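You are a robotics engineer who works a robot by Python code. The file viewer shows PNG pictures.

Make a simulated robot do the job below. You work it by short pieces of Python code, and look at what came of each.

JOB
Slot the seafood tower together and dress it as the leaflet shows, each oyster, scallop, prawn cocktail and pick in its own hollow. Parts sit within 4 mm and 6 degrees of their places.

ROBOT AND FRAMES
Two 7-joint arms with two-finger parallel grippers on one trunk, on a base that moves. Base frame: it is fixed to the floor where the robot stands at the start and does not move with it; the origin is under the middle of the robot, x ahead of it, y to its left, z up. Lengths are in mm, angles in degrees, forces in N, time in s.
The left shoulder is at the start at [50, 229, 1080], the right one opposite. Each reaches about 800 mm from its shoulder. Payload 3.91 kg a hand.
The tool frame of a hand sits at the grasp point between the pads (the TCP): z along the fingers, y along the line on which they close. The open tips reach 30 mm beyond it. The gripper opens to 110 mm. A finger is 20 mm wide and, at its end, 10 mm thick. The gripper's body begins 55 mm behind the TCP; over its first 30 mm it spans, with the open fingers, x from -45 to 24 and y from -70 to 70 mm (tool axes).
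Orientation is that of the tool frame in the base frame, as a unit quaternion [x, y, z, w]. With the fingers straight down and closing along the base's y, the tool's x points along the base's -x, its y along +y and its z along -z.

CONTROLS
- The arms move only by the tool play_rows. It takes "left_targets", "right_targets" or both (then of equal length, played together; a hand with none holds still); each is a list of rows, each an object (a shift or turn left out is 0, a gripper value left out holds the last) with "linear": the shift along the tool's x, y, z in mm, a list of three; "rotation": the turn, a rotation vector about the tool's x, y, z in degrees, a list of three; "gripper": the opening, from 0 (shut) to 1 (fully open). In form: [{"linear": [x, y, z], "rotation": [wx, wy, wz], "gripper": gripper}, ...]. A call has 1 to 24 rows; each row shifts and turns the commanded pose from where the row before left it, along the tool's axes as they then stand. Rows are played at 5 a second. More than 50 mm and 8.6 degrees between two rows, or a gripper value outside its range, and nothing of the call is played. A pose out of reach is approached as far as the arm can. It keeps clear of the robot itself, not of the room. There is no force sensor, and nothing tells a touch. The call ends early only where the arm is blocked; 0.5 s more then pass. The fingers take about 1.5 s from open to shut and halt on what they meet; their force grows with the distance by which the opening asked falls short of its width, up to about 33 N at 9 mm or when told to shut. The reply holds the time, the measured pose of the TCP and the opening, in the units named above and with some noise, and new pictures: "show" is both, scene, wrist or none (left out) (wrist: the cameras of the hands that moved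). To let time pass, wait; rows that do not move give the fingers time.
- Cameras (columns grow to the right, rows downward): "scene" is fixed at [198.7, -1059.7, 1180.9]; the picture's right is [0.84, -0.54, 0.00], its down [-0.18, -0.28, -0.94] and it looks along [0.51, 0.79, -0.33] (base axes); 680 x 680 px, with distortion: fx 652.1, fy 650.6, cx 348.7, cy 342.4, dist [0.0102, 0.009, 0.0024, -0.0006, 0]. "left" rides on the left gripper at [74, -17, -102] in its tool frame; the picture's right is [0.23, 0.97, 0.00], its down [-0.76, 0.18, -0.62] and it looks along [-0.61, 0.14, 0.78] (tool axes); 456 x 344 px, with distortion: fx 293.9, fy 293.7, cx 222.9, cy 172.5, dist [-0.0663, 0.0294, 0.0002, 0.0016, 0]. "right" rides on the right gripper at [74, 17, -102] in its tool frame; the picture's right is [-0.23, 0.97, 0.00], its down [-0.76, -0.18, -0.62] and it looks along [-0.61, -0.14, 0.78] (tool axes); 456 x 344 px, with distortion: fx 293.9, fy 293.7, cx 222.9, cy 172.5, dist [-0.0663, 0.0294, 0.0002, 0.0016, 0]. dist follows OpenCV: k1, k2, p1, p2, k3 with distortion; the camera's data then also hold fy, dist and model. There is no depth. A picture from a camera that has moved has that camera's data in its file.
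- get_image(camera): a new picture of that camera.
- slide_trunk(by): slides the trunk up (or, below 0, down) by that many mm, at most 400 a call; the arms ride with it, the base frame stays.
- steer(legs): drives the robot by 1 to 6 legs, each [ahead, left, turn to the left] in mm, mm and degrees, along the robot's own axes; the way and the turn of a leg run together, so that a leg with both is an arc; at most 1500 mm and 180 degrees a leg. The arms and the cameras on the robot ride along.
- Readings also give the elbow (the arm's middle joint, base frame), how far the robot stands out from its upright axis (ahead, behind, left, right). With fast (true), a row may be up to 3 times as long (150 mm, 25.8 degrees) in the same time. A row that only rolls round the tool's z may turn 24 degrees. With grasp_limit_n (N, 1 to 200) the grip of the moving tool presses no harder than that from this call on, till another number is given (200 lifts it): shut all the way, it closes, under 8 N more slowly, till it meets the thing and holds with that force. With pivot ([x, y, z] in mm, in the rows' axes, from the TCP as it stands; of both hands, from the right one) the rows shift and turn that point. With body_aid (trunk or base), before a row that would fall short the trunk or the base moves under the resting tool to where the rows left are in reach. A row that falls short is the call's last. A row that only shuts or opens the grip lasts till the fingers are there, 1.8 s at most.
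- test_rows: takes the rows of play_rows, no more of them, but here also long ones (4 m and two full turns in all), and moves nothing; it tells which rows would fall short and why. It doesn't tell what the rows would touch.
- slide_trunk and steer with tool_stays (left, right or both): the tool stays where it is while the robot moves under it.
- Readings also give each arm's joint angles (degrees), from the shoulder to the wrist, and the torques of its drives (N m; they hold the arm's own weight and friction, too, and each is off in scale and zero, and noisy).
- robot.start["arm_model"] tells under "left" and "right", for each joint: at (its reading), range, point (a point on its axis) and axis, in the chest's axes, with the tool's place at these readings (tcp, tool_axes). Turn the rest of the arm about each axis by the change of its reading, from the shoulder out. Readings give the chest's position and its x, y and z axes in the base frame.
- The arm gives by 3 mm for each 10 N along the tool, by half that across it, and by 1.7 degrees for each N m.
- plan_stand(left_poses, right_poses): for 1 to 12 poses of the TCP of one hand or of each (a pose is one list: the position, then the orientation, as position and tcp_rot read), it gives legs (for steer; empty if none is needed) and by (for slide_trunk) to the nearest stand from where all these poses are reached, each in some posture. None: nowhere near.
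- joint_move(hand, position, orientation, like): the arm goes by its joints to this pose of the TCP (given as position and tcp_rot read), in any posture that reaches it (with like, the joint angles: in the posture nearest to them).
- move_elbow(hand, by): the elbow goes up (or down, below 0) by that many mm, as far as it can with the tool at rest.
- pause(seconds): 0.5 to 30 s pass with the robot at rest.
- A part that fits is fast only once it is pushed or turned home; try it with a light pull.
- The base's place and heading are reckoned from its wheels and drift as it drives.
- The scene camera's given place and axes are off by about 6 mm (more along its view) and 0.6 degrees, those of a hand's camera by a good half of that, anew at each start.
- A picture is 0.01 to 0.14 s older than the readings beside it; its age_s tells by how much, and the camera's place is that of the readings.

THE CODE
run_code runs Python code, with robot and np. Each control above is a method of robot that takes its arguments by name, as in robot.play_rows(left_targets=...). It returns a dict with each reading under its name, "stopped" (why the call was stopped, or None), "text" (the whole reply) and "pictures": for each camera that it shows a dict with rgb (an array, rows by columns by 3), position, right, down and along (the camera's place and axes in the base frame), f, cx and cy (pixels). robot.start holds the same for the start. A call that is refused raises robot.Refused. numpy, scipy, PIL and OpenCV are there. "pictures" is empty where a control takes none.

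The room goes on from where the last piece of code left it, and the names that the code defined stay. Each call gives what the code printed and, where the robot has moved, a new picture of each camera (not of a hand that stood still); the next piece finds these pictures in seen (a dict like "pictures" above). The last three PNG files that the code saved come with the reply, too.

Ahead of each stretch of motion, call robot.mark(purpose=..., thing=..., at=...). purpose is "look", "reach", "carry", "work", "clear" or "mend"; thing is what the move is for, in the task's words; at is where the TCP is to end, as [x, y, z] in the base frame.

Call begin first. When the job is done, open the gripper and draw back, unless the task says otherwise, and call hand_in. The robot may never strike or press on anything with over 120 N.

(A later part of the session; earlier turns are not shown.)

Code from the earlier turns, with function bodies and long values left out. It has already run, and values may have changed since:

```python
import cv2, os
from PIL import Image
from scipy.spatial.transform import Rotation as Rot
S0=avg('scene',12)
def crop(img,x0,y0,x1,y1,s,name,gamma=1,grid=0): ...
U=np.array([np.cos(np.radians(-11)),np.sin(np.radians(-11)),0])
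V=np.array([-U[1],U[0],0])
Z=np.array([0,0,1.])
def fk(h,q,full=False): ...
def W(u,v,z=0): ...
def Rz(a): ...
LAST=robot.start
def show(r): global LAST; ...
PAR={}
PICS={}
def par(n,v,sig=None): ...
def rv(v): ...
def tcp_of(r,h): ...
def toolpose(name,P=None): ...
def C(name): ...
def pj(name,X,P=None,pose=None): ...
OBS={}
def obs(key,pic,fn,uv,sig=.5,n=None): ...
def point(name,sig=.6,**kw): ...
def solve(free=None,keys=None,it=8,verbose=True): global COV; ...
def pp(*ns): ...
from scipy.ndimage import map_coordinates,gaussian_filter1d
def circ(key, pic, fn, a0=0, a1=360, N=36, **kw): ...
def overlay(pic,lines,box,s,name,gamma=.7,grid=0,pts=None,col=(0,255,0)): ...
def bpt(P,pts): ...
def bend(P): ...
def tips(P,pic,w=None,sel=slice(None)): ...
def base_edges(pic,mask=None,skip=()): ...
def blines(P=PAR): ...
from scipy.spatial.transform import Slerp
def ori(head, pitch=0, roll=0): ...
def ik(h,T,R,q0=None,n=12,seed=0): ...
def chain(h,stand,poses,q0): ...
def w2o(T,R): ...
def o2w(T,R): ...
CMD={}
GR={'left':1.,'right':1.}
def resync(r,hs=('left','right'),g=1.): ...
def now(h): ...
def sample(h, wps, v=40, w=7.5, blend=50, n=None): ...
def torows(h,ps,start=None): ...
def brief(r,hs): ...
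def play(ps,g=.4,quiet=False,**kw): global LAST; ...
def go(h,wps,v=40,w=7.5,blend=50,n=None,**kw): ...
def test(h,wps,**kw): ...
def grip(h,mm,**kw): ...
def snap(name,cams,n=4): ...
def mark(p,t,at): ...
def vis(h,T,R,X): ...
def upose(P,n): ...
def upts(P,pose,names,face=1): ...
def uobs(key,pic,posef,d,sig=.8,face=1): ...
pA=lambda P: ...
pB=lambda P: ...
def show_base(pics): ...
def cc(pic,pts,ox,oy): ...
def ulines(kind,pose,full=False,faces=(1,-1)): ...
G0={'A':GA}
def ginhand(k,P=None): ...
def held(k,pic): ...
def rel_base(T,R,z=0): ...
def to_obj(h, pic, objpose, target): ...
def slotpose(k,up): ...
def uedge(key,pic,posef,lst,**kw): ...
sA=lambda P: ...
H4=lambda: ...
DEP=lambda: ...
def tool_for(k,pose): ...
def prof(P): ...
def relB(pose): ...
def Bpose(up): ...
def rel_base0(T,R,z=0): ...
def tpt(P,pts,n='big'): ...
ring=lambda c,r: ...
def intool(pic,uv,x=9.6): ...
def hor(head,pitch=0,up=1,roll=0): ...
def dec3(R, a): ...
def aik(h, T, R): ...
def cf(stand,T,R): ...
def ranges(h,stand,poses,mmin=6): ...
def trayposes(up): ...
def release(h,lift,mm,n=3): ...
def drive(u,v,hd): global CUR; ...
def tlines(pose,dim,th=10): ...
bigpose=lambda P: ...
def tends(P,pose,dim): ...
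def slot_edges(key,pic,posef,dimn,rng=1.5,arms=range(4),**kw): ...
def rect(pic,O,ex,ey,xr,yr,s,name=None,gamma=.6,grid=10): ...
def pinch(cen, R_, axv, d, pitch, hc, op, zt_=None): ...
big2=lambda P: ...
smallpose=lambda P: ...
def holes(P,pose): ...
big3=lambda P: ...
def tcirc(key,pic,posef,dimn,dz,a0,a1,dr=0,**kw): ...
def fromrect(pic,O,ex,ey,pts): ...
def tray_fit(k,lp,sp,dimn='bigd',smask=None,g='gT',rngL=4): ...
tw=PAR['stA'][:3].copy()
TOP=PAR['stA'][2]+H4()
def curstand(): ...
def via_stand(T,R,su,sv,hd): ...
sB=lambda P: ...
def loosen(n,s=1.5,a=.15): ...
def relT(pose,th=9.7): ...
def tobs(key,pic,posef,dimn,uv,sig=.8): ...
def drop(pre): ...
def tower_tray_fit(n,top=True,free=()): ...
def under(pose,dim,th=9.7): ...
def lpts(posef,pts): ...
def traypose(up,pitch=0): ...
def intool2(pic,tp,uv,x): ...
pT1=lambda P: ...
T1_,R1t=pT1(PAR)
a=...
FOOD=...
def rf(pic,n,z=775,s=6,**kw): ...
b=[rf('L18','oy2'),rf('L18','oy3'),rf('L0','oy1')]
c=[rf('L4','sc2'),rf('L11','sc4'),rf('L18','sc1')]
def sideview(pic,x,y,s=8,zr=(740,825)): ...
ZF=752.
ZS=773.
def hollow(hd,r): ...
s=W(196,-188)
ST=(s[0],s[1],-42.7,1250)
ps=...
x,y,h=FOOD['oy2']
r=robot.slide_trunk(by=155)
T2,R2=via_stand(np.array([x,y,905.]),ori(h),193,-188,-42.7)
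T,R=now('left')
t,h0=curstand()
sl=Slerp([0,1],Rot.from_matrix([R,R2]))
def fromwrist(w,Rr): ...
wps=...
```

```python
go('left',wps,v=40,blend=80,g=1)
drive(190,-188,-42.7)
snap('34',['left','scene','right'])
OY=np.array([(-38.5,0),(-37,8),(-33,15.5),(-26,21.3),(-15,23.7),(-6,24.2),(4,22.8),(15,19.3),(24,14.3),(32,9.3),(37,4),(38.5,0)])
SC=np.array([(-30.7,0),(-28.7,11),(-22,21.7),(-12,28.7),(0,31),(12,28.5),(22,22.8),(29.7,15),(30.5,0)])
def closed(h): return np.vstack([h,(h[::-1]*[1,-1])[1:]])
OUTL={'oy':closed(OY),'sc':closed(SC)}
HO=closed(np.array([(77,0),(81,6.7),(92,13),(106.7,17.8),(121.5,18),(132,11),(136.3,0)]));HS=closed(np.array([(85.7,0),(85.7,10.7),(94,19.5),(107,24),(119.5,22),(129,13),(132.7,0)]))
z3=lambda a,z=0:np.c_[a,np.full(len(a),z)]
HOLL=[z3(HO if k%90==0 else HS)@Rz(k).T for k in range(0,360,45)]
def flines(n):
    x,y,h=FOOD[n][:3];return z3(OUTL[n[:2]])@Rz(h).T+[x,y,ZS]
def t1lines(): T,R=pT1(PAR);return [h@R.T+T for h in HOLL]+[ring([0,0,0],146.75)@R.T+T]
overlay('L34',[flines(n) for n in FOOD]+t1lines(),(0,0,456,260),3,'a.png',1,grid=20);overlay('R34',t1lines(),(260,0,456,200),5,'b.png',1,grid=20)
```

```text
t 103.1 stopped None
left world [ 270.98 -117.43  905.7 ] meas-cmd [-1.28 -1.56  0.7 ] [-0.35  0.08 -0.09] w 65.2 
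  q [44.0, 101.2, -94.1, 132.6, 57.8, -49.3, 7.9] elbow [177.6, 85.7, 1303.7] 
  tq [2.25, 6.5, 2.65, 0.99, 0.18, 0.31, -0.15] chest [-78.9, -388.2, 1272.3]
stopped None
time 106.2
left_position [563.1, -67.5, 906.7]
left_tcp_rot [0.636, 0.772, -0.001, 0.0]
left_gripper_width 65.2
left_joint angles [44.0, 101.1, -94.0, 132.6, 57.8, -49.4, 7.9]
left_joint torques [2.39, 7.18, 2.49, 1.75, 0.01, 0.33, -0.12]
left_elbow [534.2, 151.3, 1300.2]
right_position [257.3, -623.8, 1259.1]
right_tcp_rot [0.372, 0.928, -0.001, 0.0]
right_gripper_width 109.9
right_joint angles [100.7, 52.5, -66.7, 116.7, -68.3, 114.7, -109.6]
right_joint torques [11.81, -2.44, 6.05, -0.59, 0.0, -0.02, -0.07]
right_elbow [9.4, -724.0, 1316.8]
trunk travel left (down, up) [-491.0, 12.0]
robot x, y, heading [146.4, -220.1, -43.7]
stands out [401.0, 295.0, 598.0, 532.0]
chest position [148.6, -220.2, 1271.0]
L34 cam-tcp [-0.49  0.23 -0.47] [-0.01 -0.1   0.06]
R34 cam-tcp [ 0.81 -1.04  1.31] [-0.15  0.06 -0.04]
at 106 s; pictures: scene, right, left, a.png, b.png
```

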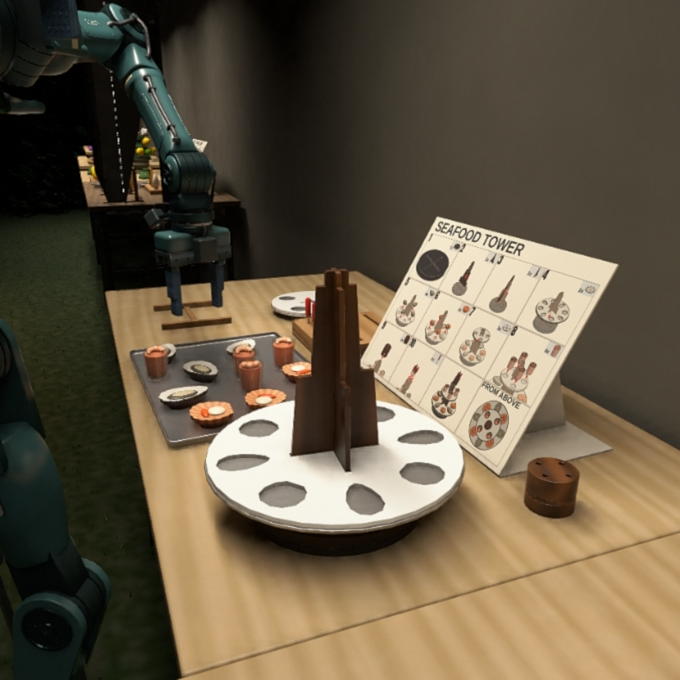

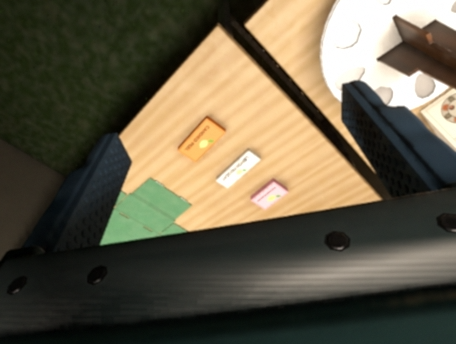

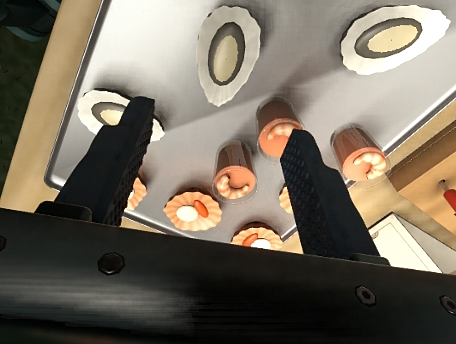

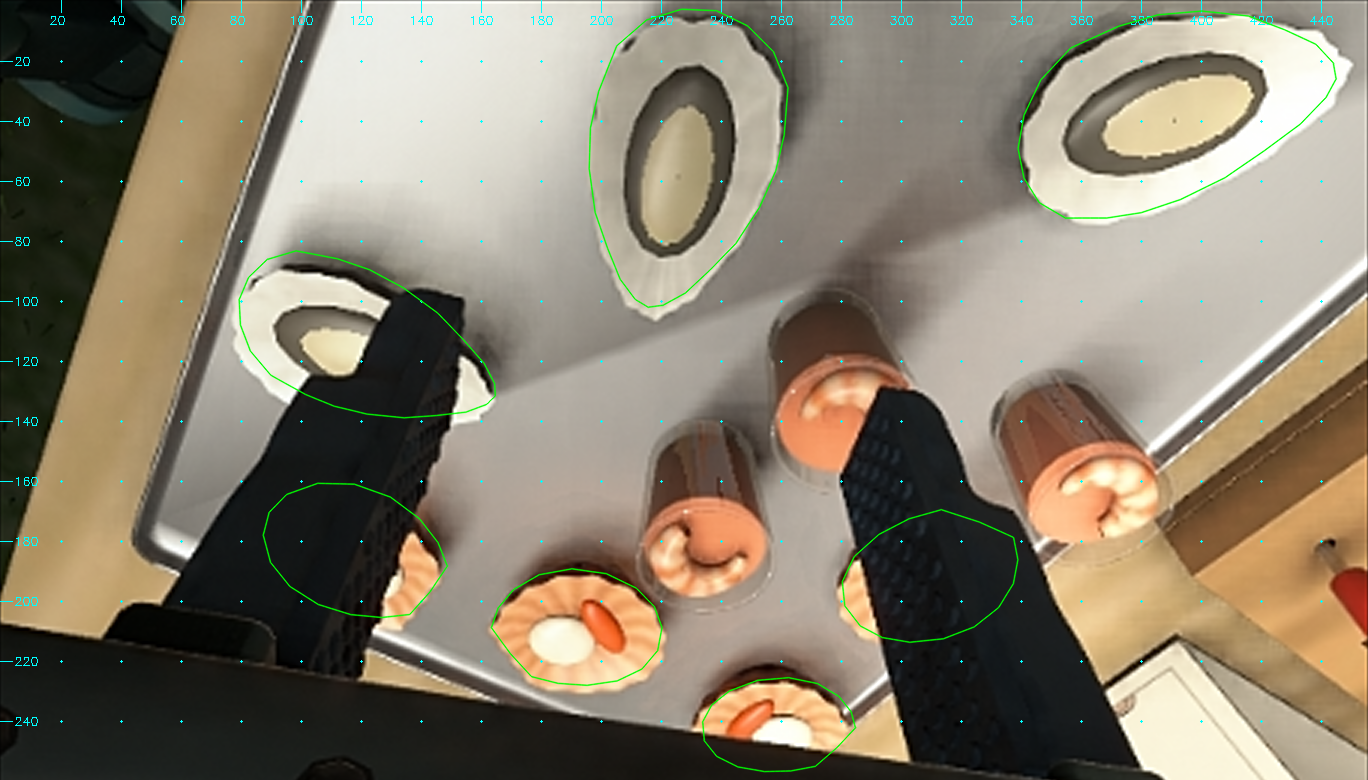

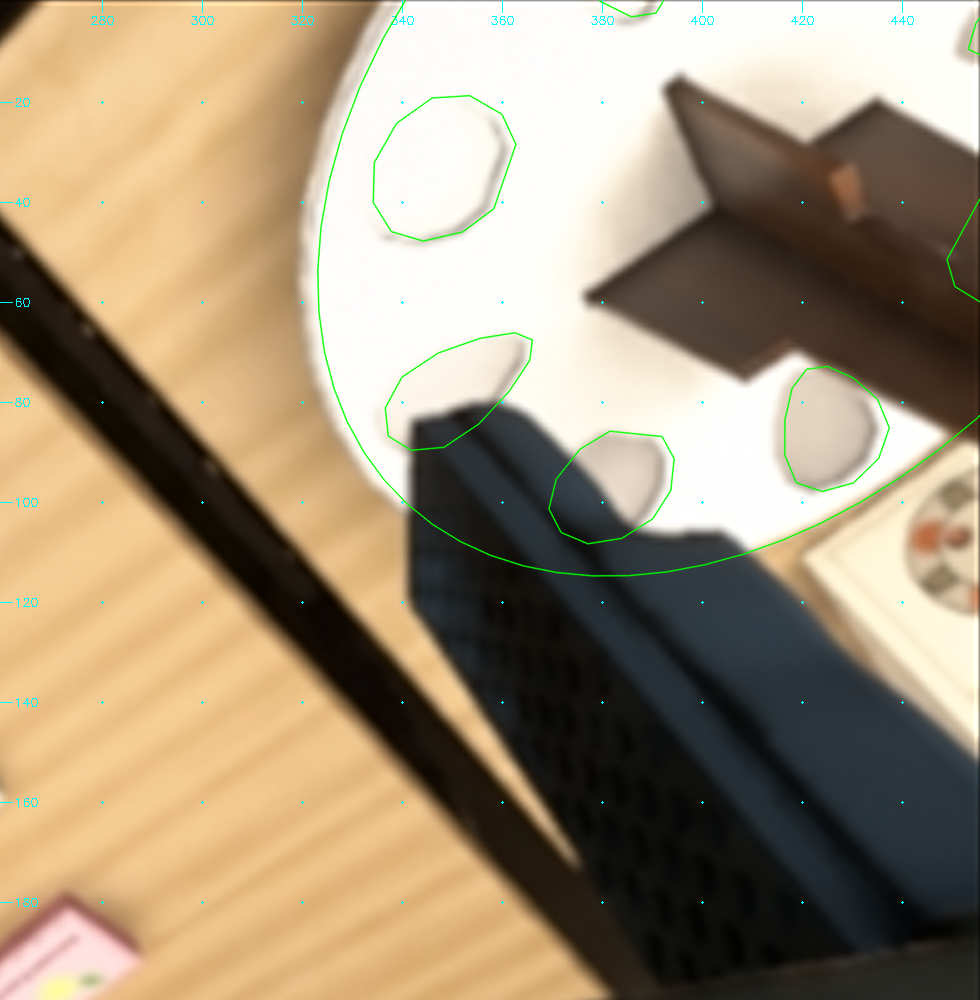

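```python
point('oy2',L34=(225.5,58.5),sig=1);point('sc2',L34=(186.5,213),sig=1);point('rk1',L34=(398,191.5),sig=1);point('leafd',L34=(392,211.5),sig=1);point('tc1',L34=(45,182),sig=3)
point('oy4',L34=(391,40),L0=(118,167),sig=1);point('leafc',R34=(420,111),sig=1)
obs('T1R34','R34',lpts(pT1,[[-52.7,0,0],[0,-52.7,0]]),[(394,15.5),(376.5,59)],1)
solve(verbose=1.8);pp('st5','p_L34','oy2','oy4','sc2')
def fmask(pic,extra=(),pad=3):
    d=PICS[pic];h=d['cam'];w=d['r'][h+'_gripper_width'];T,R=toolpose(pic);m=np.ones((344,456),np.uint8)
    polys=[]
    for s in(1,-1):
        polys.append(np.array([[x,s*y,z] for x in(-10,10) for y in(w/2,w/2+10) for z in(26,-5)])@R.T+T)
        polys.append(np.array([[x,s*y,z] for x in(-10.5,10.5) for y in(w/2,w/2+15.5) for z in(-1,-50)])@R.T+T)
    for p in polys+list(extra): cv2.fillConvexPoly(m,cv2.convexHull(np.clip(pj(pic,p),-3000,3000).astype(np.int32)),0)
    cv2.fillConvexPoly(m,np.array([[0,205],[456,272],[456,344],[0,344]] if h=='left' else [[0,255],[456,183],[456,344],[0,344]],np.int32),0)
    m=cv2.erode(m,np.ones((2*pad+1,2*pad+1),np.uint8));return lambda x,y:0<=x<456 and 0<=y<344 and m[int(y),int(x)]>0
def cedges(key,pic,fn,tang,rng=3.,sig=.7,thr=5,mask=None,near=.25):
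    img=PICS[pic]['rgb'];a=pj(pic,fn(PAR));t=pj(pic,tang(PAR))-a;t/=np.linalg.norm(t,axis=1,keepdims=True);n=np.c_[-t[:,1],t[:,0]]
    s=np.arange(-rng-1,rng+1.01,.2);keep=[];uv=[]
    for i in range(len(a)):
        if not(3<a[i,0]<img.shape[1]-4 and 3<a[i,1]<img.shape[0]-4) or (mask is not None and not mask(*a[i])): continue
        d=0
        for c in range(3):
            pr=np.mean([map_coordinates(img[...,c],[a[i,1]+s*n[i,1]+k*t[i,1],a[i,0]+s*n[i,0]+k*t[i,0]],order=1) for k in(-1,0,1)],0)
            d=d+(gaussian_filter1d(pr,3,order=1,mode='nearest')*5)**2
        d=np.sqrt(d/3);j=5+np.argmax((d*(1-near*np.abs(s)/rng))[5:-5])
        if d[j]>thr and 5<j<len(d)-6: keep.append(i);uv.append(a[i]+n[i]*s[j])
    if not keep: OBS.pop(key,None);return 0
    keep=np.array(keep);obs(key,pic,lambda P:fn(P)[keep],uv,sig,n[keep]);return len(keep)
def polyedges(key,pic,posef,polys,step=3.,**kw):
    A_=[];B_=[]
    for p in polys:
        for a,b in zip(p[:-1],p[1:]):
            l=np.linalg.norm(b-a)
            if l<.5: continue
            k=max(1,int(round(l/step)));s=(np.arange(k)+.5)/k;A_+=list(a+(b-a)*s[:,None]);B_+=list(a+(b-a)*s[:,None]+(b-a)/l*.1)
    return cedges(key,pic,lpts(posef,A_),lpts(posef,B_),**kw)
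par('zs',[773],[2])
def fpose(n): return lambda P:(np.r_[P['f_'+n][:2],P['zs'][0]],rv([0,0,P['f_'+n][2]]))
for n,v in FOOD.items(): par('f_'+n,v,[5,5,8])
def fit_shell(n,pics,rngs=(5,3,2),free=()):
    for rg in rngs:
        for pic in pics: polyedges('f%s%s'%(n,pic),pic,fpose(n),[z3(OUTL[n[:2]])],rng=rg*250/np.linalg.norm(C(pic)['position']-fpose(n)(PAR)[0]),mask=fmask(pic))
        solve(free=['f_'+n]+list(free),keys=[k for k in OBS if k.startswith('f'+n)],verbose=False)
    print(n,PAR['f_'+n],COV['f_'+n])
def flines(n): T,R=fpose(n)(PAR);return z3(OUTL[n[:2]])@R.T+T
for n,pics in dict(oy2=['L34','L18'],oy4=['L34','L0'],oy3=['L18','L34'],oy1=['L0'],sc2=['L4','L11','L34','L18'],sc1=['L18','L14'],sc4=['L11','L12','L5']).items(): fit_shell(n,pics)
solve(verbose=2.5);pp('zs','st5','p_L34',*['f_'+n for n in FOOD])
overlay('L34',[flines(n) for n in FOOD],(0,0,456,260),3,'a.png',1,grid=20)
```

```text
rms px: {'t26Lt': 1.37, 'A28+s2i+s3o-1': 1.08, 'A28+s2i+s3o1': 1.06, 'A29+s2i+s3o1': 1.09}
st5 [3.73 0.46 0.57] +- [1.07 1.91 0.2 ]
p_L34 [-0.13 -0.06 -0.2   0.    0.01 -0.04] +- [0.58 0.58 0.56 0.1  0.1  0.1 ]
oy2 [567.01 -60.24 773.77] +- [1.   0.97 1.64]
oy4 [674.98   4.84 771.46] +- [4.08 1.1  5.81]
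sc2 [ 599.03 -233.62  774.16] +- [0.99 1.04 1.11]
oy2 [567.42 -61.86 -76.7 ] [0.08 0.1  0.32]
oy4 [674.87   6.36  40.26] [0.11 0.09 0.34]
oy3 [ 505.5  -147.15    3.27] [0.14 0.12 0.47]
oy1 [540.54  58.51  56.44] [0.15 0.16 0.57]
sc2 [ 605.11 -229.05 -131.5 ] [0.1  0.1  0.92]
sc1 [ 516.07 -228.92  -12.43] [0.13 0.14 1.25]
sc4 [ 707.05 -154.88   89.38] [0.1  0.11 0.93]
rms px: {}
zs [773.77] +- [0.67]
st5 [3.7  1.67 0.42] +- [0.86 1.37 0.14]
p_L34 [-0.18 -0.02 -0.6   0.09 -0.01 -0.06] +- [0.58 0.57 0.39 0.08 0.08 0.09]
f_oy1 [540.36  58.34  56.46] +- [0.62 0.57 0.58]
f_oy2 [567.4  -61.42 -76.99] +- [0.62 0.6  0.34]
f_oy3 [ 505.69 -146.52    2.78] +- [0.62 0.62 0.47]
f_oy4 [674.7    6.43  40.04] +- [0.69 0.63 0.36]
f_sc1 [ 516.2  -228.72  -12.56] +- [0.67 0.65 1.24]
f_sc2 [ 605.07 -228.13 -131.68] +- [0.65 0.63 0.91]
f_sc3 [ 698. -248.   -3.] +- None
f_sc4 [ 707.54 -154.26   89.32] +- [0.65 0.68 0.94]
at 106 s; pictures: a.png
```

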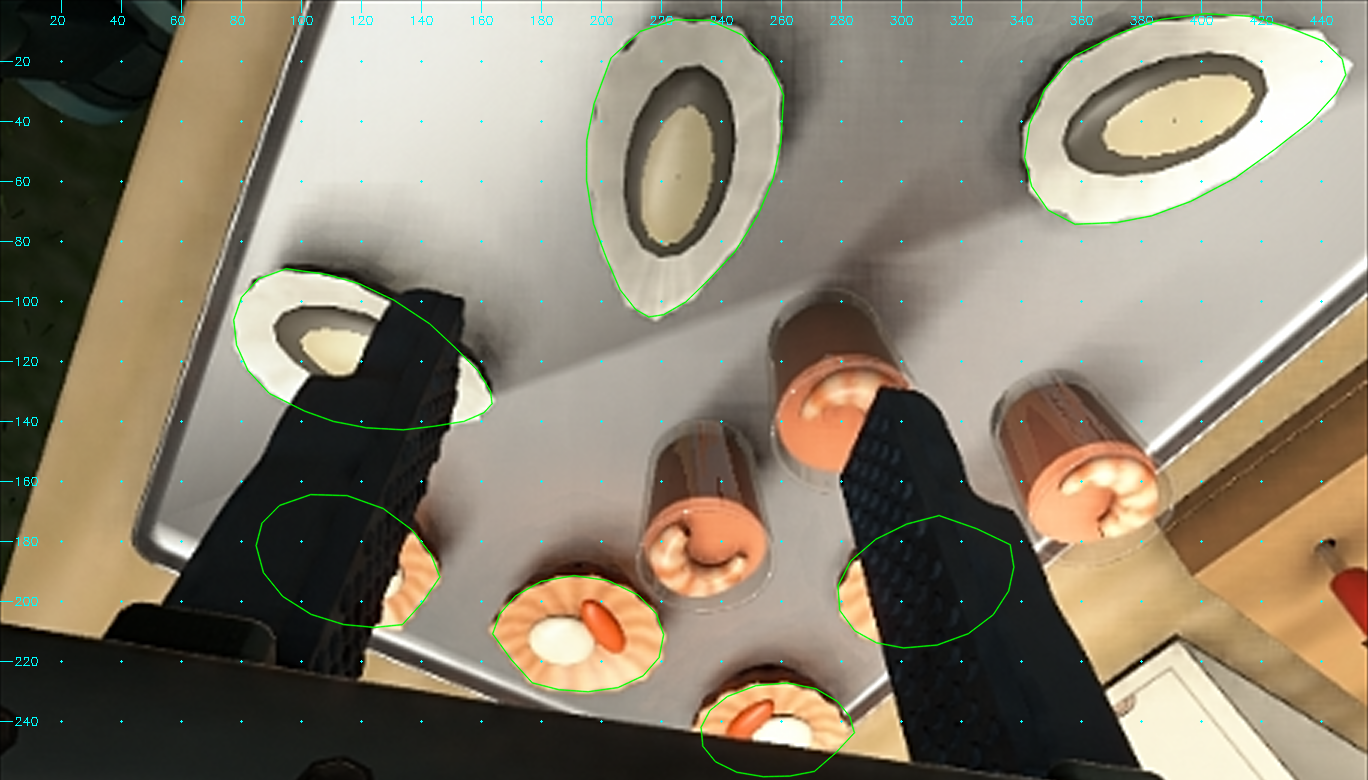

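```python
def heading(R): return np.degrees(np.arctan2(-R[1,0],-R[0,0]))
HD={'left':heading(now('left')[1])}
def route(pts,h0,h1,f0=0.,f1=1.,pitch=0,g0=None,g1=None):
    # pts: list of positions after the current one; heading turns from h0 to h1 (unwrapped) between path fractions at index f0..f1
    P_=np.array([now('left')[0]]+[np.array(p,float) for p in pts]);s=np.r_[0,np.cumsum(np.linalg.norm(np.diff(P_,axis=0),axis=1))]
    a,b=np.interp([f0,f1],np.arange(len(s)),s);out=[]
    for i in range(1,len(P_)):
        t=np.clip((s[i]-a)/(b-a),0,1);out.append((P_[i],ori(h0+(h1-h0)*t,pitch),None if g1 is None else g0+(g1-g0)*t))
    return out
GX={'oy':-7.,'sc':0.};OPEN={'oy':64,'sc':77};RH={'oy':106.7,'sc':109.5};SH=22.
def grasp_of(n):
    T,R=fpose(n)(PAR);return T+R@[GX[n[:2]],0,14.5],PAR['f_'+n][2]
def seat(n,k,up=0):
    T,h=hollow(k,RH[n[:2]]);return T+[0,0,SH+up],Rz(h)
def tower_hull():
    return np.vstack([upts(PAR,p(PAR),['+s1i','-s1i','+s2o','-s2o','+s3o','-s3o','+to','-to']) for p in(sA,sB)])
PLACED=[]
def take(n,force=12):
    r=grip('left',0,grasp_limit_n=force,quiet=True);print('width',r['left_gripper_width'])
    T,R=o2w(*tcp_of(r,'left'));To,Ro=fpose(n)(PAR);t=R.T@(To-T);t[1]=0;G0[n]=(t,R.T@Ro);par('g'+n,np.zeros(6),[3,1,1.5,3,4,4])
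def shell_hull(pose,k): T,R=pose;return np.vstack([z3(OUTL[k],1),z3(OUTL[k]*.65,-SH)])@R.T+T
def fit_tray(pic,extra,rngs=(5,2.5)):
    loosen(pic[:],1.2,.12)
    for rg in rngs:
        m=fmask(pic,extra=[tower_hull()]+PLACED+extra,pad=4)
        k=polyedges('ft'+pic,pic,pT1,HOLL,step=4,rng=rg,mask=m,sig=1,thr=6);k2=polyedges('fr'+pic,pic,pT1,[ring([0,0,0],147.2)],step=6,rng=rg,mask=m,sig=2,thr=6)
        solve(free=['p_'+pic],keys=[x for x in('ft'+pic,'fr'+pic) if x in OBS],verbose=False)
    print('tray pts',k,k2,'p',PAR['p_'+pic],COV['p_'+pic][:3])
NS=[34]
def hover(n,k):
    NS[0]+=1;nm=str(NS[0]);snap(nm,['left','scene'],3);pic='L'+nm;hp=held(n,pic)
    for rg in(8,5,3):
        c=polyedges('h'+n,pic,hp,[z3(OUTL[n[:2]])],rng=rg,mask=fmask(pic),sig=1.2);solve(free=['g'+n],keys=['h'+n],verbose=False)
    print('in hand',c,PAR['g'+n]);fit_tray(pic,[shell_hull(hp(PAR),n[:2])])
    Ts,Rs=seat(n,k);T,R=hp(PAR);print('offset',Rs.T@(T-Ts),Rot.from_matrix(Rs.T@R).as_rotvec(degrees=True))
    L=[z3(OUTL[n[:2]])@R.T+T]+t1lines();overlay(pic,L,(0,0,456,270),2.8,'a.png',1)
    c=pj('S'+nm,T)[0].astype(int);overlay('S'+nm,L,(c[0]-70,c[1]-50,c[0]+70,c[1]+45),6,'b.png',.8)
    return pic
def arm_clear(r=None,obst=None):
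    r=r or LAST;c=np.array(r['chest position']);a=np.array(r['chest axes']).T;pts=fk('left',r['left_joint angles'],1)[2]@a.T+c;pts=np.array([o2w(p,np.eye(3))[0] for p in pts])
    tp=np.r_[tw[:2],TOP] if obst is None else obst;e,w=pts[3],pts[5];t=np.clip((tp-e)@(w-e)/((w-e)@(w-e)),0,1);print('forearm axis to tower top',np.round(e+t*(w-e)-tp),round(np.linalg.norm(e+t*(w-e)-tp)))
def polar(k,r,z): T,h=hollow(k,r);return np.r_[T[:2],z]
n='oy2';Tg,hg=grasp_of(n);mark('reach','oyster',Tg)
go('left',[(Tg+[0,0,45],ori(hg)),(Tg,ori(hg))],v=[35,18],blend=20,quiet=True)
take(n)
k=-180;Tt,Rt=tool_for(n,seat(n,k,14));mark('carry','oyster',Tt-[0,0,14]);ht=heading(Rt);ht=ht-360 if ht>0 else ht
wps=route([Tg+[0,0,95],polar(-135,190,900),Tt+[0,0,35],Tt],hg,ht,1,3)
if 'every' in test('left',wps):
    go('left',wps,v=[30,40,35,15]);pic=hover(n,k);arm_clear()
```

```text
width 44.3
21 rows: every row is in reach
t 115.0 stopped None
left world [ 676.4  -527.75  863.4 ] meas-cmd [ 1.78 -0.81 -0.51] [ 0.11 -0.02  0.35] w 44.3 
  q [67.0, 8.6, -86.3, 36.5, 75.9, -72.0, -123.4] elbow [565.7, -266.3, 1150.3] 
  tq [16.27, 0.23, 2.82, 0.66, -0.07, 0.36, -0.13] chest [149.6, -219.8, 1271.1]
L35 cam-tcp [-0.92 -1.18 -1.79] [-0.18  0.03  0.09]
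in hand 38 [-0.14  0.23  0.05  0.18 -2.51  0.12]
tray pts 35 63 p [ 0.13 -1.17 -2.04 -0.1  -0.08  0.08] [0.15 0.25 0.24]
offset [-2.14  1.09 12.37] [ 0.41 -2.27  0.5 ]
forearm axis to tower top [90. 20. 40.] 101
at 115 s; pictures: scene, left, a.png, b.png
```

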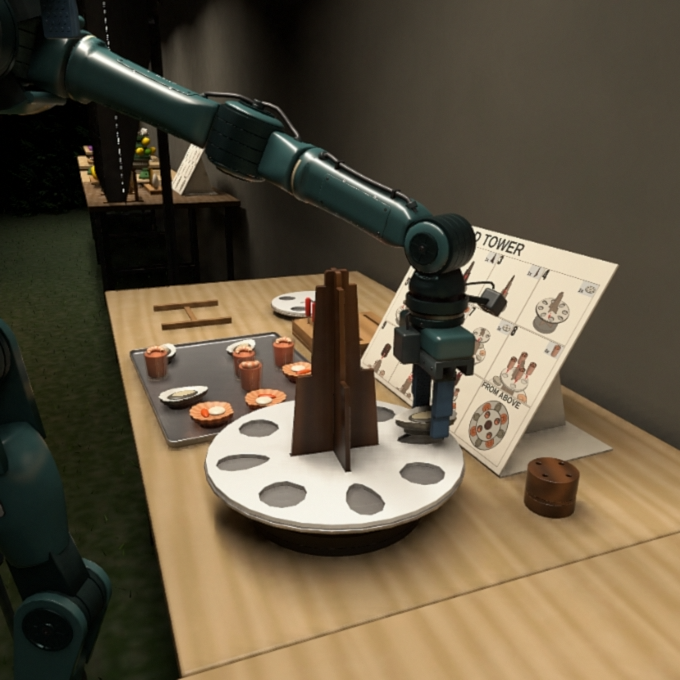

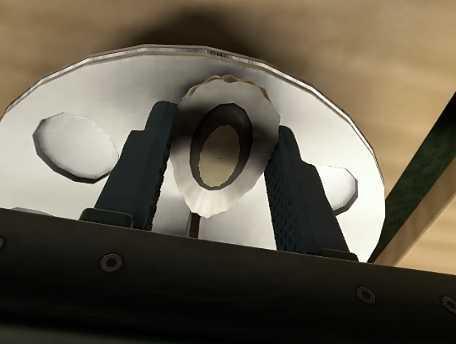

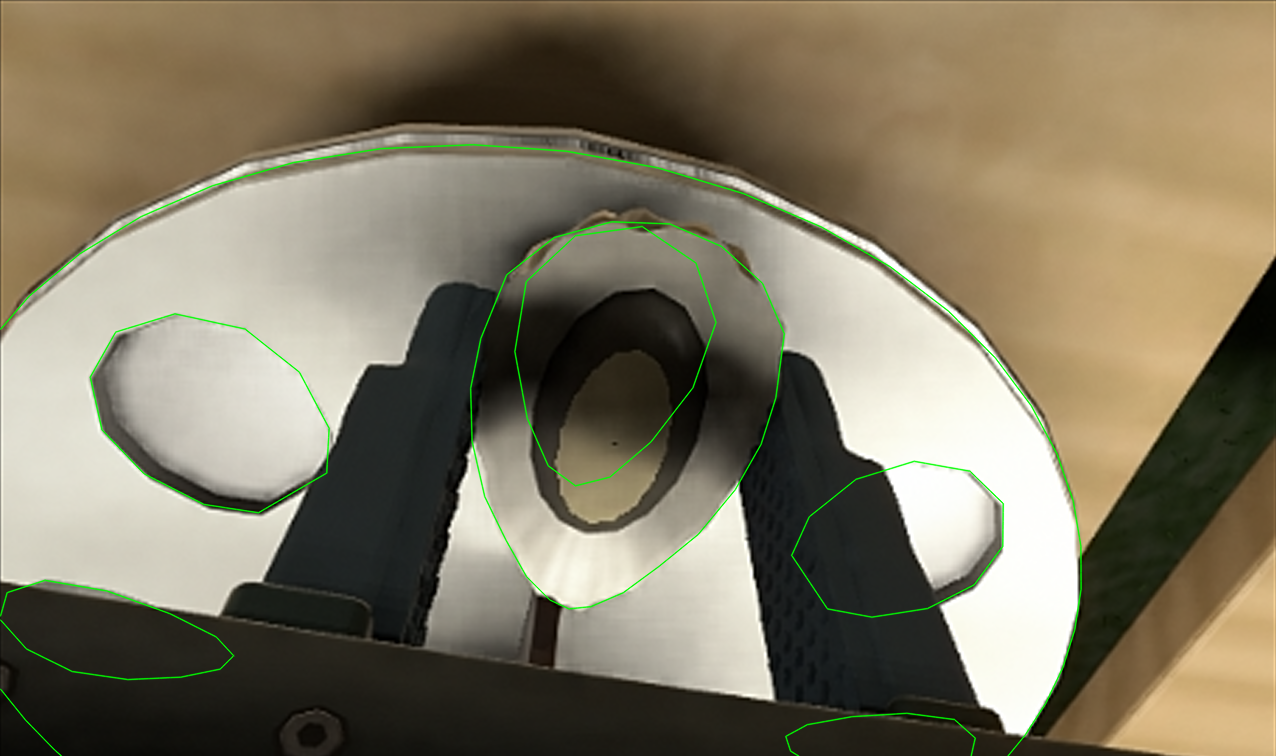

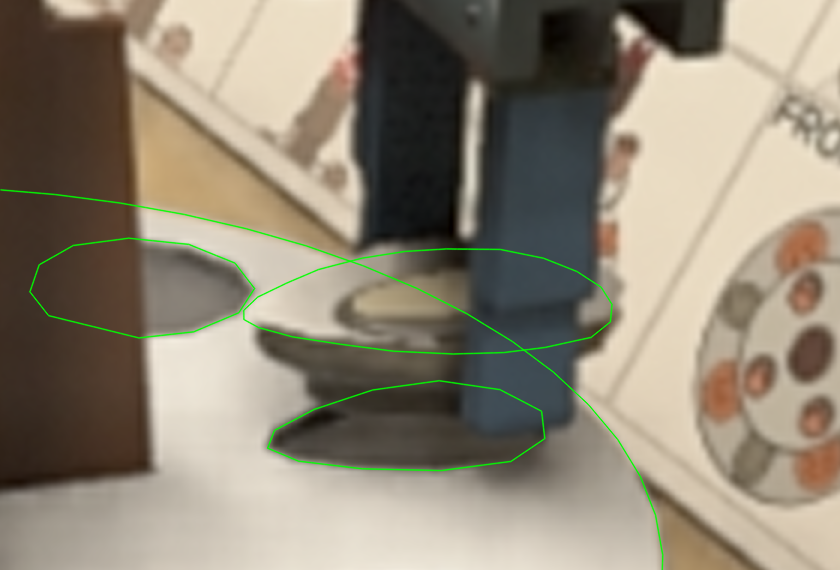

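```python
def smask(pic,lp,extra=(),pad=2):
    d=PICS[lp];w=d['r']['left_gripper_width'];T,R=toolpose(lp);m=np.ones((680,680),np.uint8);polys=[]
    for s in(1,-1): polys.append(np.array([[x,s*y,z] for x in(-10,10) for y in(w/2,w/2+13) for z in(26,-55)])@R.T+T)
    polys.append(np.array([[x,y,z] for x in(-45,24) for y in(-57,57) for z in(-55,-200)])@R.T+T)
    for p in polys+list(extra): cv2.fillConvexPoly(m,cv2.convexHull(np.clip(pj(pic,p),-3000,3000).astype(np.int32)),0)
    m=cv2.erode(m,np.ones((2*pad+1,2*pad+1),np.uint8));return lambda x,y:0<=x<680 and 0<=y<680 and m[int(y),int(x)]>0
def refit(n,k,nm):
    pic='L'+nm;hp=held(n,pic);sp='S'+nm
    behind=np.linalg.norm(hp(PAR)[0][:2]-S0['position'][:2])>np.linalg.norm(tw[:2]-S0['position'][:2])
    for it in range(2):
        c=polyedges('hs'+n,sp,hp,[z3(OUTL[n[:2]])],rng=2.5,mask=smask(sp,pic,[tower_hull()] if behind else []),sig=.7,thr=5)
        solve(free=['g'+n,'p_'+pic],keys=[x for x in('h'+n,'hs'+n,'ft'+pic) if x in OBS],verbose=False)
    Ts,Rs=seat(n,k);T,R=hp(PAR);print('scene pts',c,PAR['g'+n],PAR['p_'+pic],'offset',Rs.T@(T-Ts),Rot.from_matrix(Rs.T@R).as_rotvec(degrees=True))
    L=[z3(OUTL[n[:2]])@R.T+T]+t1lines();overlay(pic,L,(0,0,456,270),2.8,'a.png',1)
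    c=pj(sp,T)[0].astype(int);box=(c[0]-55,c[1]-40,c[0]+55,c[1]+45)
    Image.fromarray(np.hstack([overlay(sp,L,box,6,None,.8),crop(PICS[sp],*box,6,None,.6)])).save('b.png')
refit(n,k,'35')
```

```text
scene pts 25 [-0.7   0.16  1.01 -0.31 -1.92 -0.1 ] [ 0.71 -1.34 -2.08  0.04 -0.03  0.04] offset [-3.28  0.98 13.29] [-0.19 -1.75  0.25]
at 115 s; pictures: a.png, b.png
```

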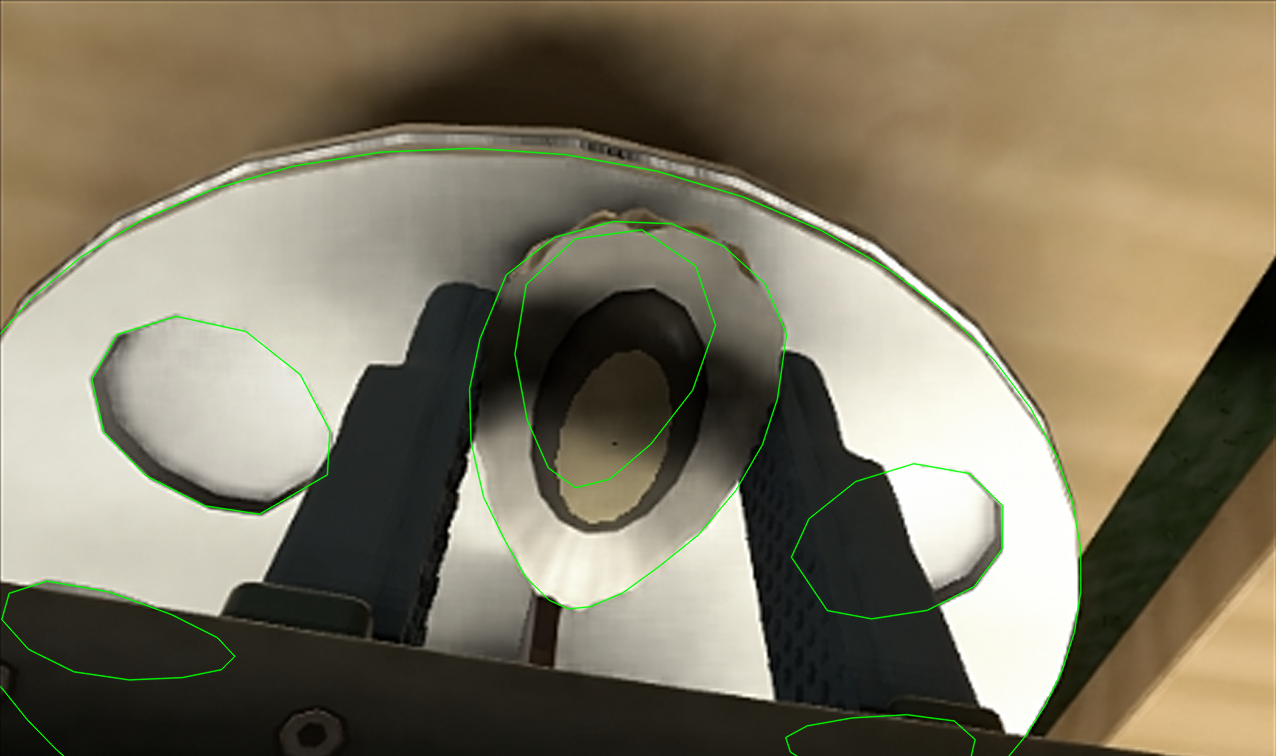

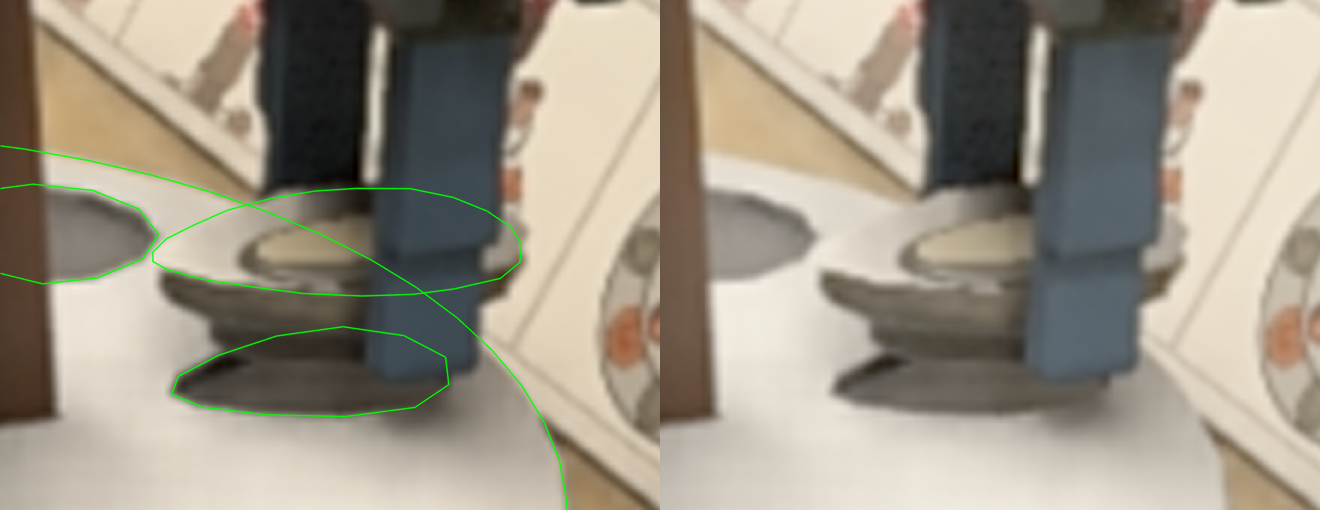

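```python
def setdown(n,k,pic,up=.3,op=None):
    hp=held(n,pic);To,Ro=hp(PAR);Ts,Rs=seat(n,k,up);yaw=Rot.from_matrix(Rs@Ro.T).as_rotvec(degrees=True)[2]
    T,R=to_obj('left',pic,(To,Ro),(Ts,Rz(yaw)@Ro));h=To[2]-Ts[2]
    r=go('left',[(T+[0,0,max(8,h-4)],R),(T,R)],v=[5,4],blend=0,g=0,quiet=True)
    Tm=o2w(*tcp_of(r,'left'))[0];print('tcp moved',Tm[2]-o2w(*tcp_of(PICS[pic]['r'],'left'))[0][2],'wanted',-h)
    mark('clear',THING[n[:2]],T+[0,0,50]);w=r['left_gripper_width'];op=op or OPEN[n[:2]]
    play({'left':[(CMD['left'][0],CMD['left'][1],x/110) for x in(w+6,op-4,op)]},g=0,quiet=True)
    PLACED.append(shell_hull(seat(n,k),n[:2]));SEAT[n]=k
    return T,R
THING={'oy':'oyster','sc':'scallop','ck':'prawn cocktail','pk':'pick'};SEAT={}
def check(n,pics):
    k=SEAT[n];Ts,Rs=seat(n,k);par('e_'+n,np.zeros(6),[3,3,3,3,3,6])
    def pf(P): e=P['e_'+n];return Ts+Rs@e[:3],Rs@rv(e[3:])
    ks=[]
    for rg in(4,2.5):
        for pic in pics:
            if pic[0]=='S':
                behind=np.linalg.norm(Ts[:2]-S0['position'][:2])>np.linalg.norm(tw[:2]-S0['position'][:2])+20
                m=smask(pic,'L'+pic[1:],[tower_hull()] if behind else [])
            else: m=fmask(pic)
            polyedges('e'+n+pic,pic,pf,[z3(OUTL[n[:2]])],rng=rg*(.7 if pic[0]=='S' else 1.5),mask=m,sig=1);ks.append('e'+n+pic)
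        solve(free=['e_'+n],keys=[x for x in set(ks) if x in OBS],verbose=False)
    print(n,'seat error',PAR['e_'+n],'+-',COV.get('e_'+n));T,R=pf(PAR);return z3(OUTL[n[:2]])@R.T+T
def after(n):
    NS[0]+=1;nm=str(NS[0]);snap(nm,['left','scene'],3);fit_tray('L'+nm,[]);o=check(n,['L'+nm,'S'+nm])
    o1=overlay('L'+nm,[o]+t1lines(),(100,0,356,240),2.5,None,1);c=pj('S'+nm,o.mean(0))[0].astype(int)
    Image.fromarray(np.hstack([o1,overlay('S'+nm,[o],(c[0]-50,c[1]-50,c[0]+50,c[1]+50),6,None,.8)])).save('c.png')
T,R=setdown(n,k,'L35')
go('left',[(T+[0,0,50],R)],v=25,quiet=True);after(n)
```

```text
tcp moved -11.699999999999932 wanted -12.993885071043792
L36 cam-tcp [ 0.59 -0.36 -0.75] [-0.   -0.09  0.09]
tray pts 45 83 p [ 0.39 -2.12 -1.5  -0.   -0.08 -0.03] [0.21 0.29 0.3 ]
oy2 seat error [ 0.02  1.22 -1.7  -0.79  0.62 -0.43] +- [0.14 0.12 0.18 0.58 0.41 0.52]
at 118 s; pictures: scene, left, c.png
```

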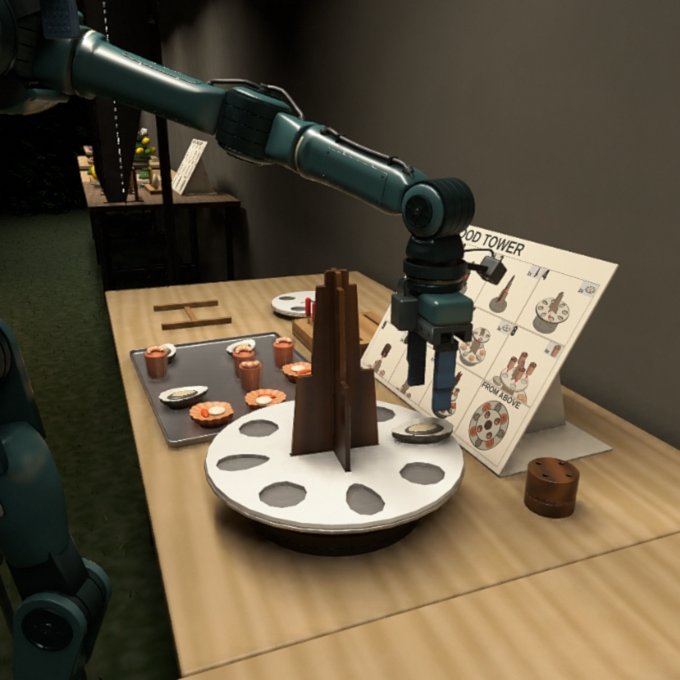

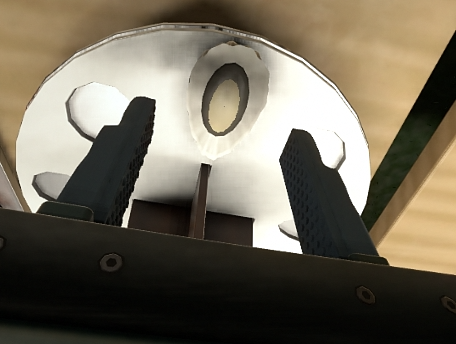

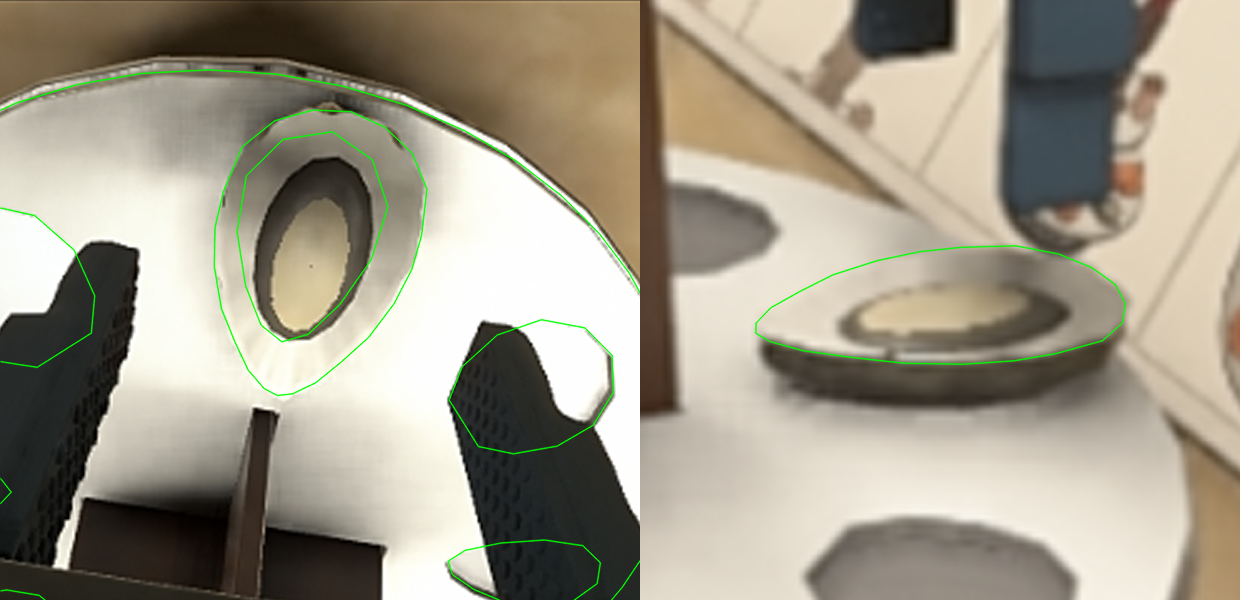

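```python
SH=20.7
for k_ in('frL35','frL36'): OBS.pop(k_,None)
solve(free=['st5','p_L34','p_L35','p_L36','p_R34'],verbose=False);pp('st5','p_L35','p_L36')
HD['left']=ht
def unwrap(h,ref): return h+360*round((ref-h)/360)
def fetch(n,k,via_in,via_out,hg_ref=None,ht_ref=None,tin=(0,None),tout=(1,None),lift=95):
    global ht
    Tg,hg=grasp_of(n);hg=unwrap(hg,hg_ref if hg_ref is not None else 0);th=THING[n[:2]]
    pts=via_in+[Tg+[0,0,lift-10],Tg+[0,0,35],Tg]
    wps=route(pts,HD['left'],hg,tin[0],tin[1] or len(via_in)+1,g0=GR['left'],g1=OPEN[n[:2]]/110)
    if 'every' not in test('left',wps): return
    mark('reach',th,Tg);go('left',wps,v=[42]*(len(via_in)+1)+[30,16],blend=35,quiet=True);HD['left']=hg
    take(n);return carry(n,k,via_out,ht_ref,tout,lift)
def carry(n,k,via_out,ht_ref=None,tout=(1,None),lift=95):
    Tg=now('left')[0];Tt,Rt=tool_for(n,seat(n,k,14));ht=unwrap(heading(Rt),ht_ref if ht_ref is not None else k-16)
    wps=route([Tg+[0,0,lift]]+via_out+[Tt+[0,0,30],Tt],HD['left'],ht,tout[0],tout[1] or len(via_out)+2)
    if 'every' not in test('left',wps): return
    mark('carry',THING[n[:2]],Tt-[0,0,14]);go('left',wps,v=[30]+[40]*len(via_out)+[38,15],blend=35,quiet=True);HD['left']=ht
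    pic=hover(n,k);refit(n,k,pic[1:]);arm_clear();return pic
n='oy4';k=-90
pic=fetch(n,k,[polar(-140,200,905),np.array([690,-200,900.])],[np.array([650,-200,890.])],tin=(.3,None))
```

```text
st5 [3.9  0.88 0.46] +- [0.49 0.7  0.07]
p_L35 [ 0.36 -0.83 -2.09  0.04 -0.03  0.03] +- [0.59 0.52 0.19 0.1  0.12 0.1 ]
p_L36 [ 0.24 -1.59 -1.26 -0.09 -0.11  0.02] +- [0.6  0.5  0.29 0.09 0.11 0.08]
36 rows: every row is in reach
width 44.4
24 rows: every row is in reach
L37 cam-tcp [ 1.07  0.66 -0.92] [ 0.09 -0.07 -0.1 ]
in hand 39 [ 0.72  0.82 -1.33 -1.22 -2.8  -0.38]
tray pts 42 63 p [-0.17  0.27 -0.97  0.04 -0.07  0.07] [0.23 0.14 0.21]
offset [ 2.41 -0.02 12.17] [-1.29 -2.9  -0.13]
scene pts 0 [ 0.72  0.82 -1.33 -1.22 -2.8  -0.38] [-0.38  0.27 -1.22  0.02 -0.05 -0.01] offset [ 2.48 -0.23 11.92] [-1.3  -2.93 -0.21]
forearm axis to tower top [ 32. 110.  21.] 116
at 136 s; pictures: scene, left, a.png, b.png
```

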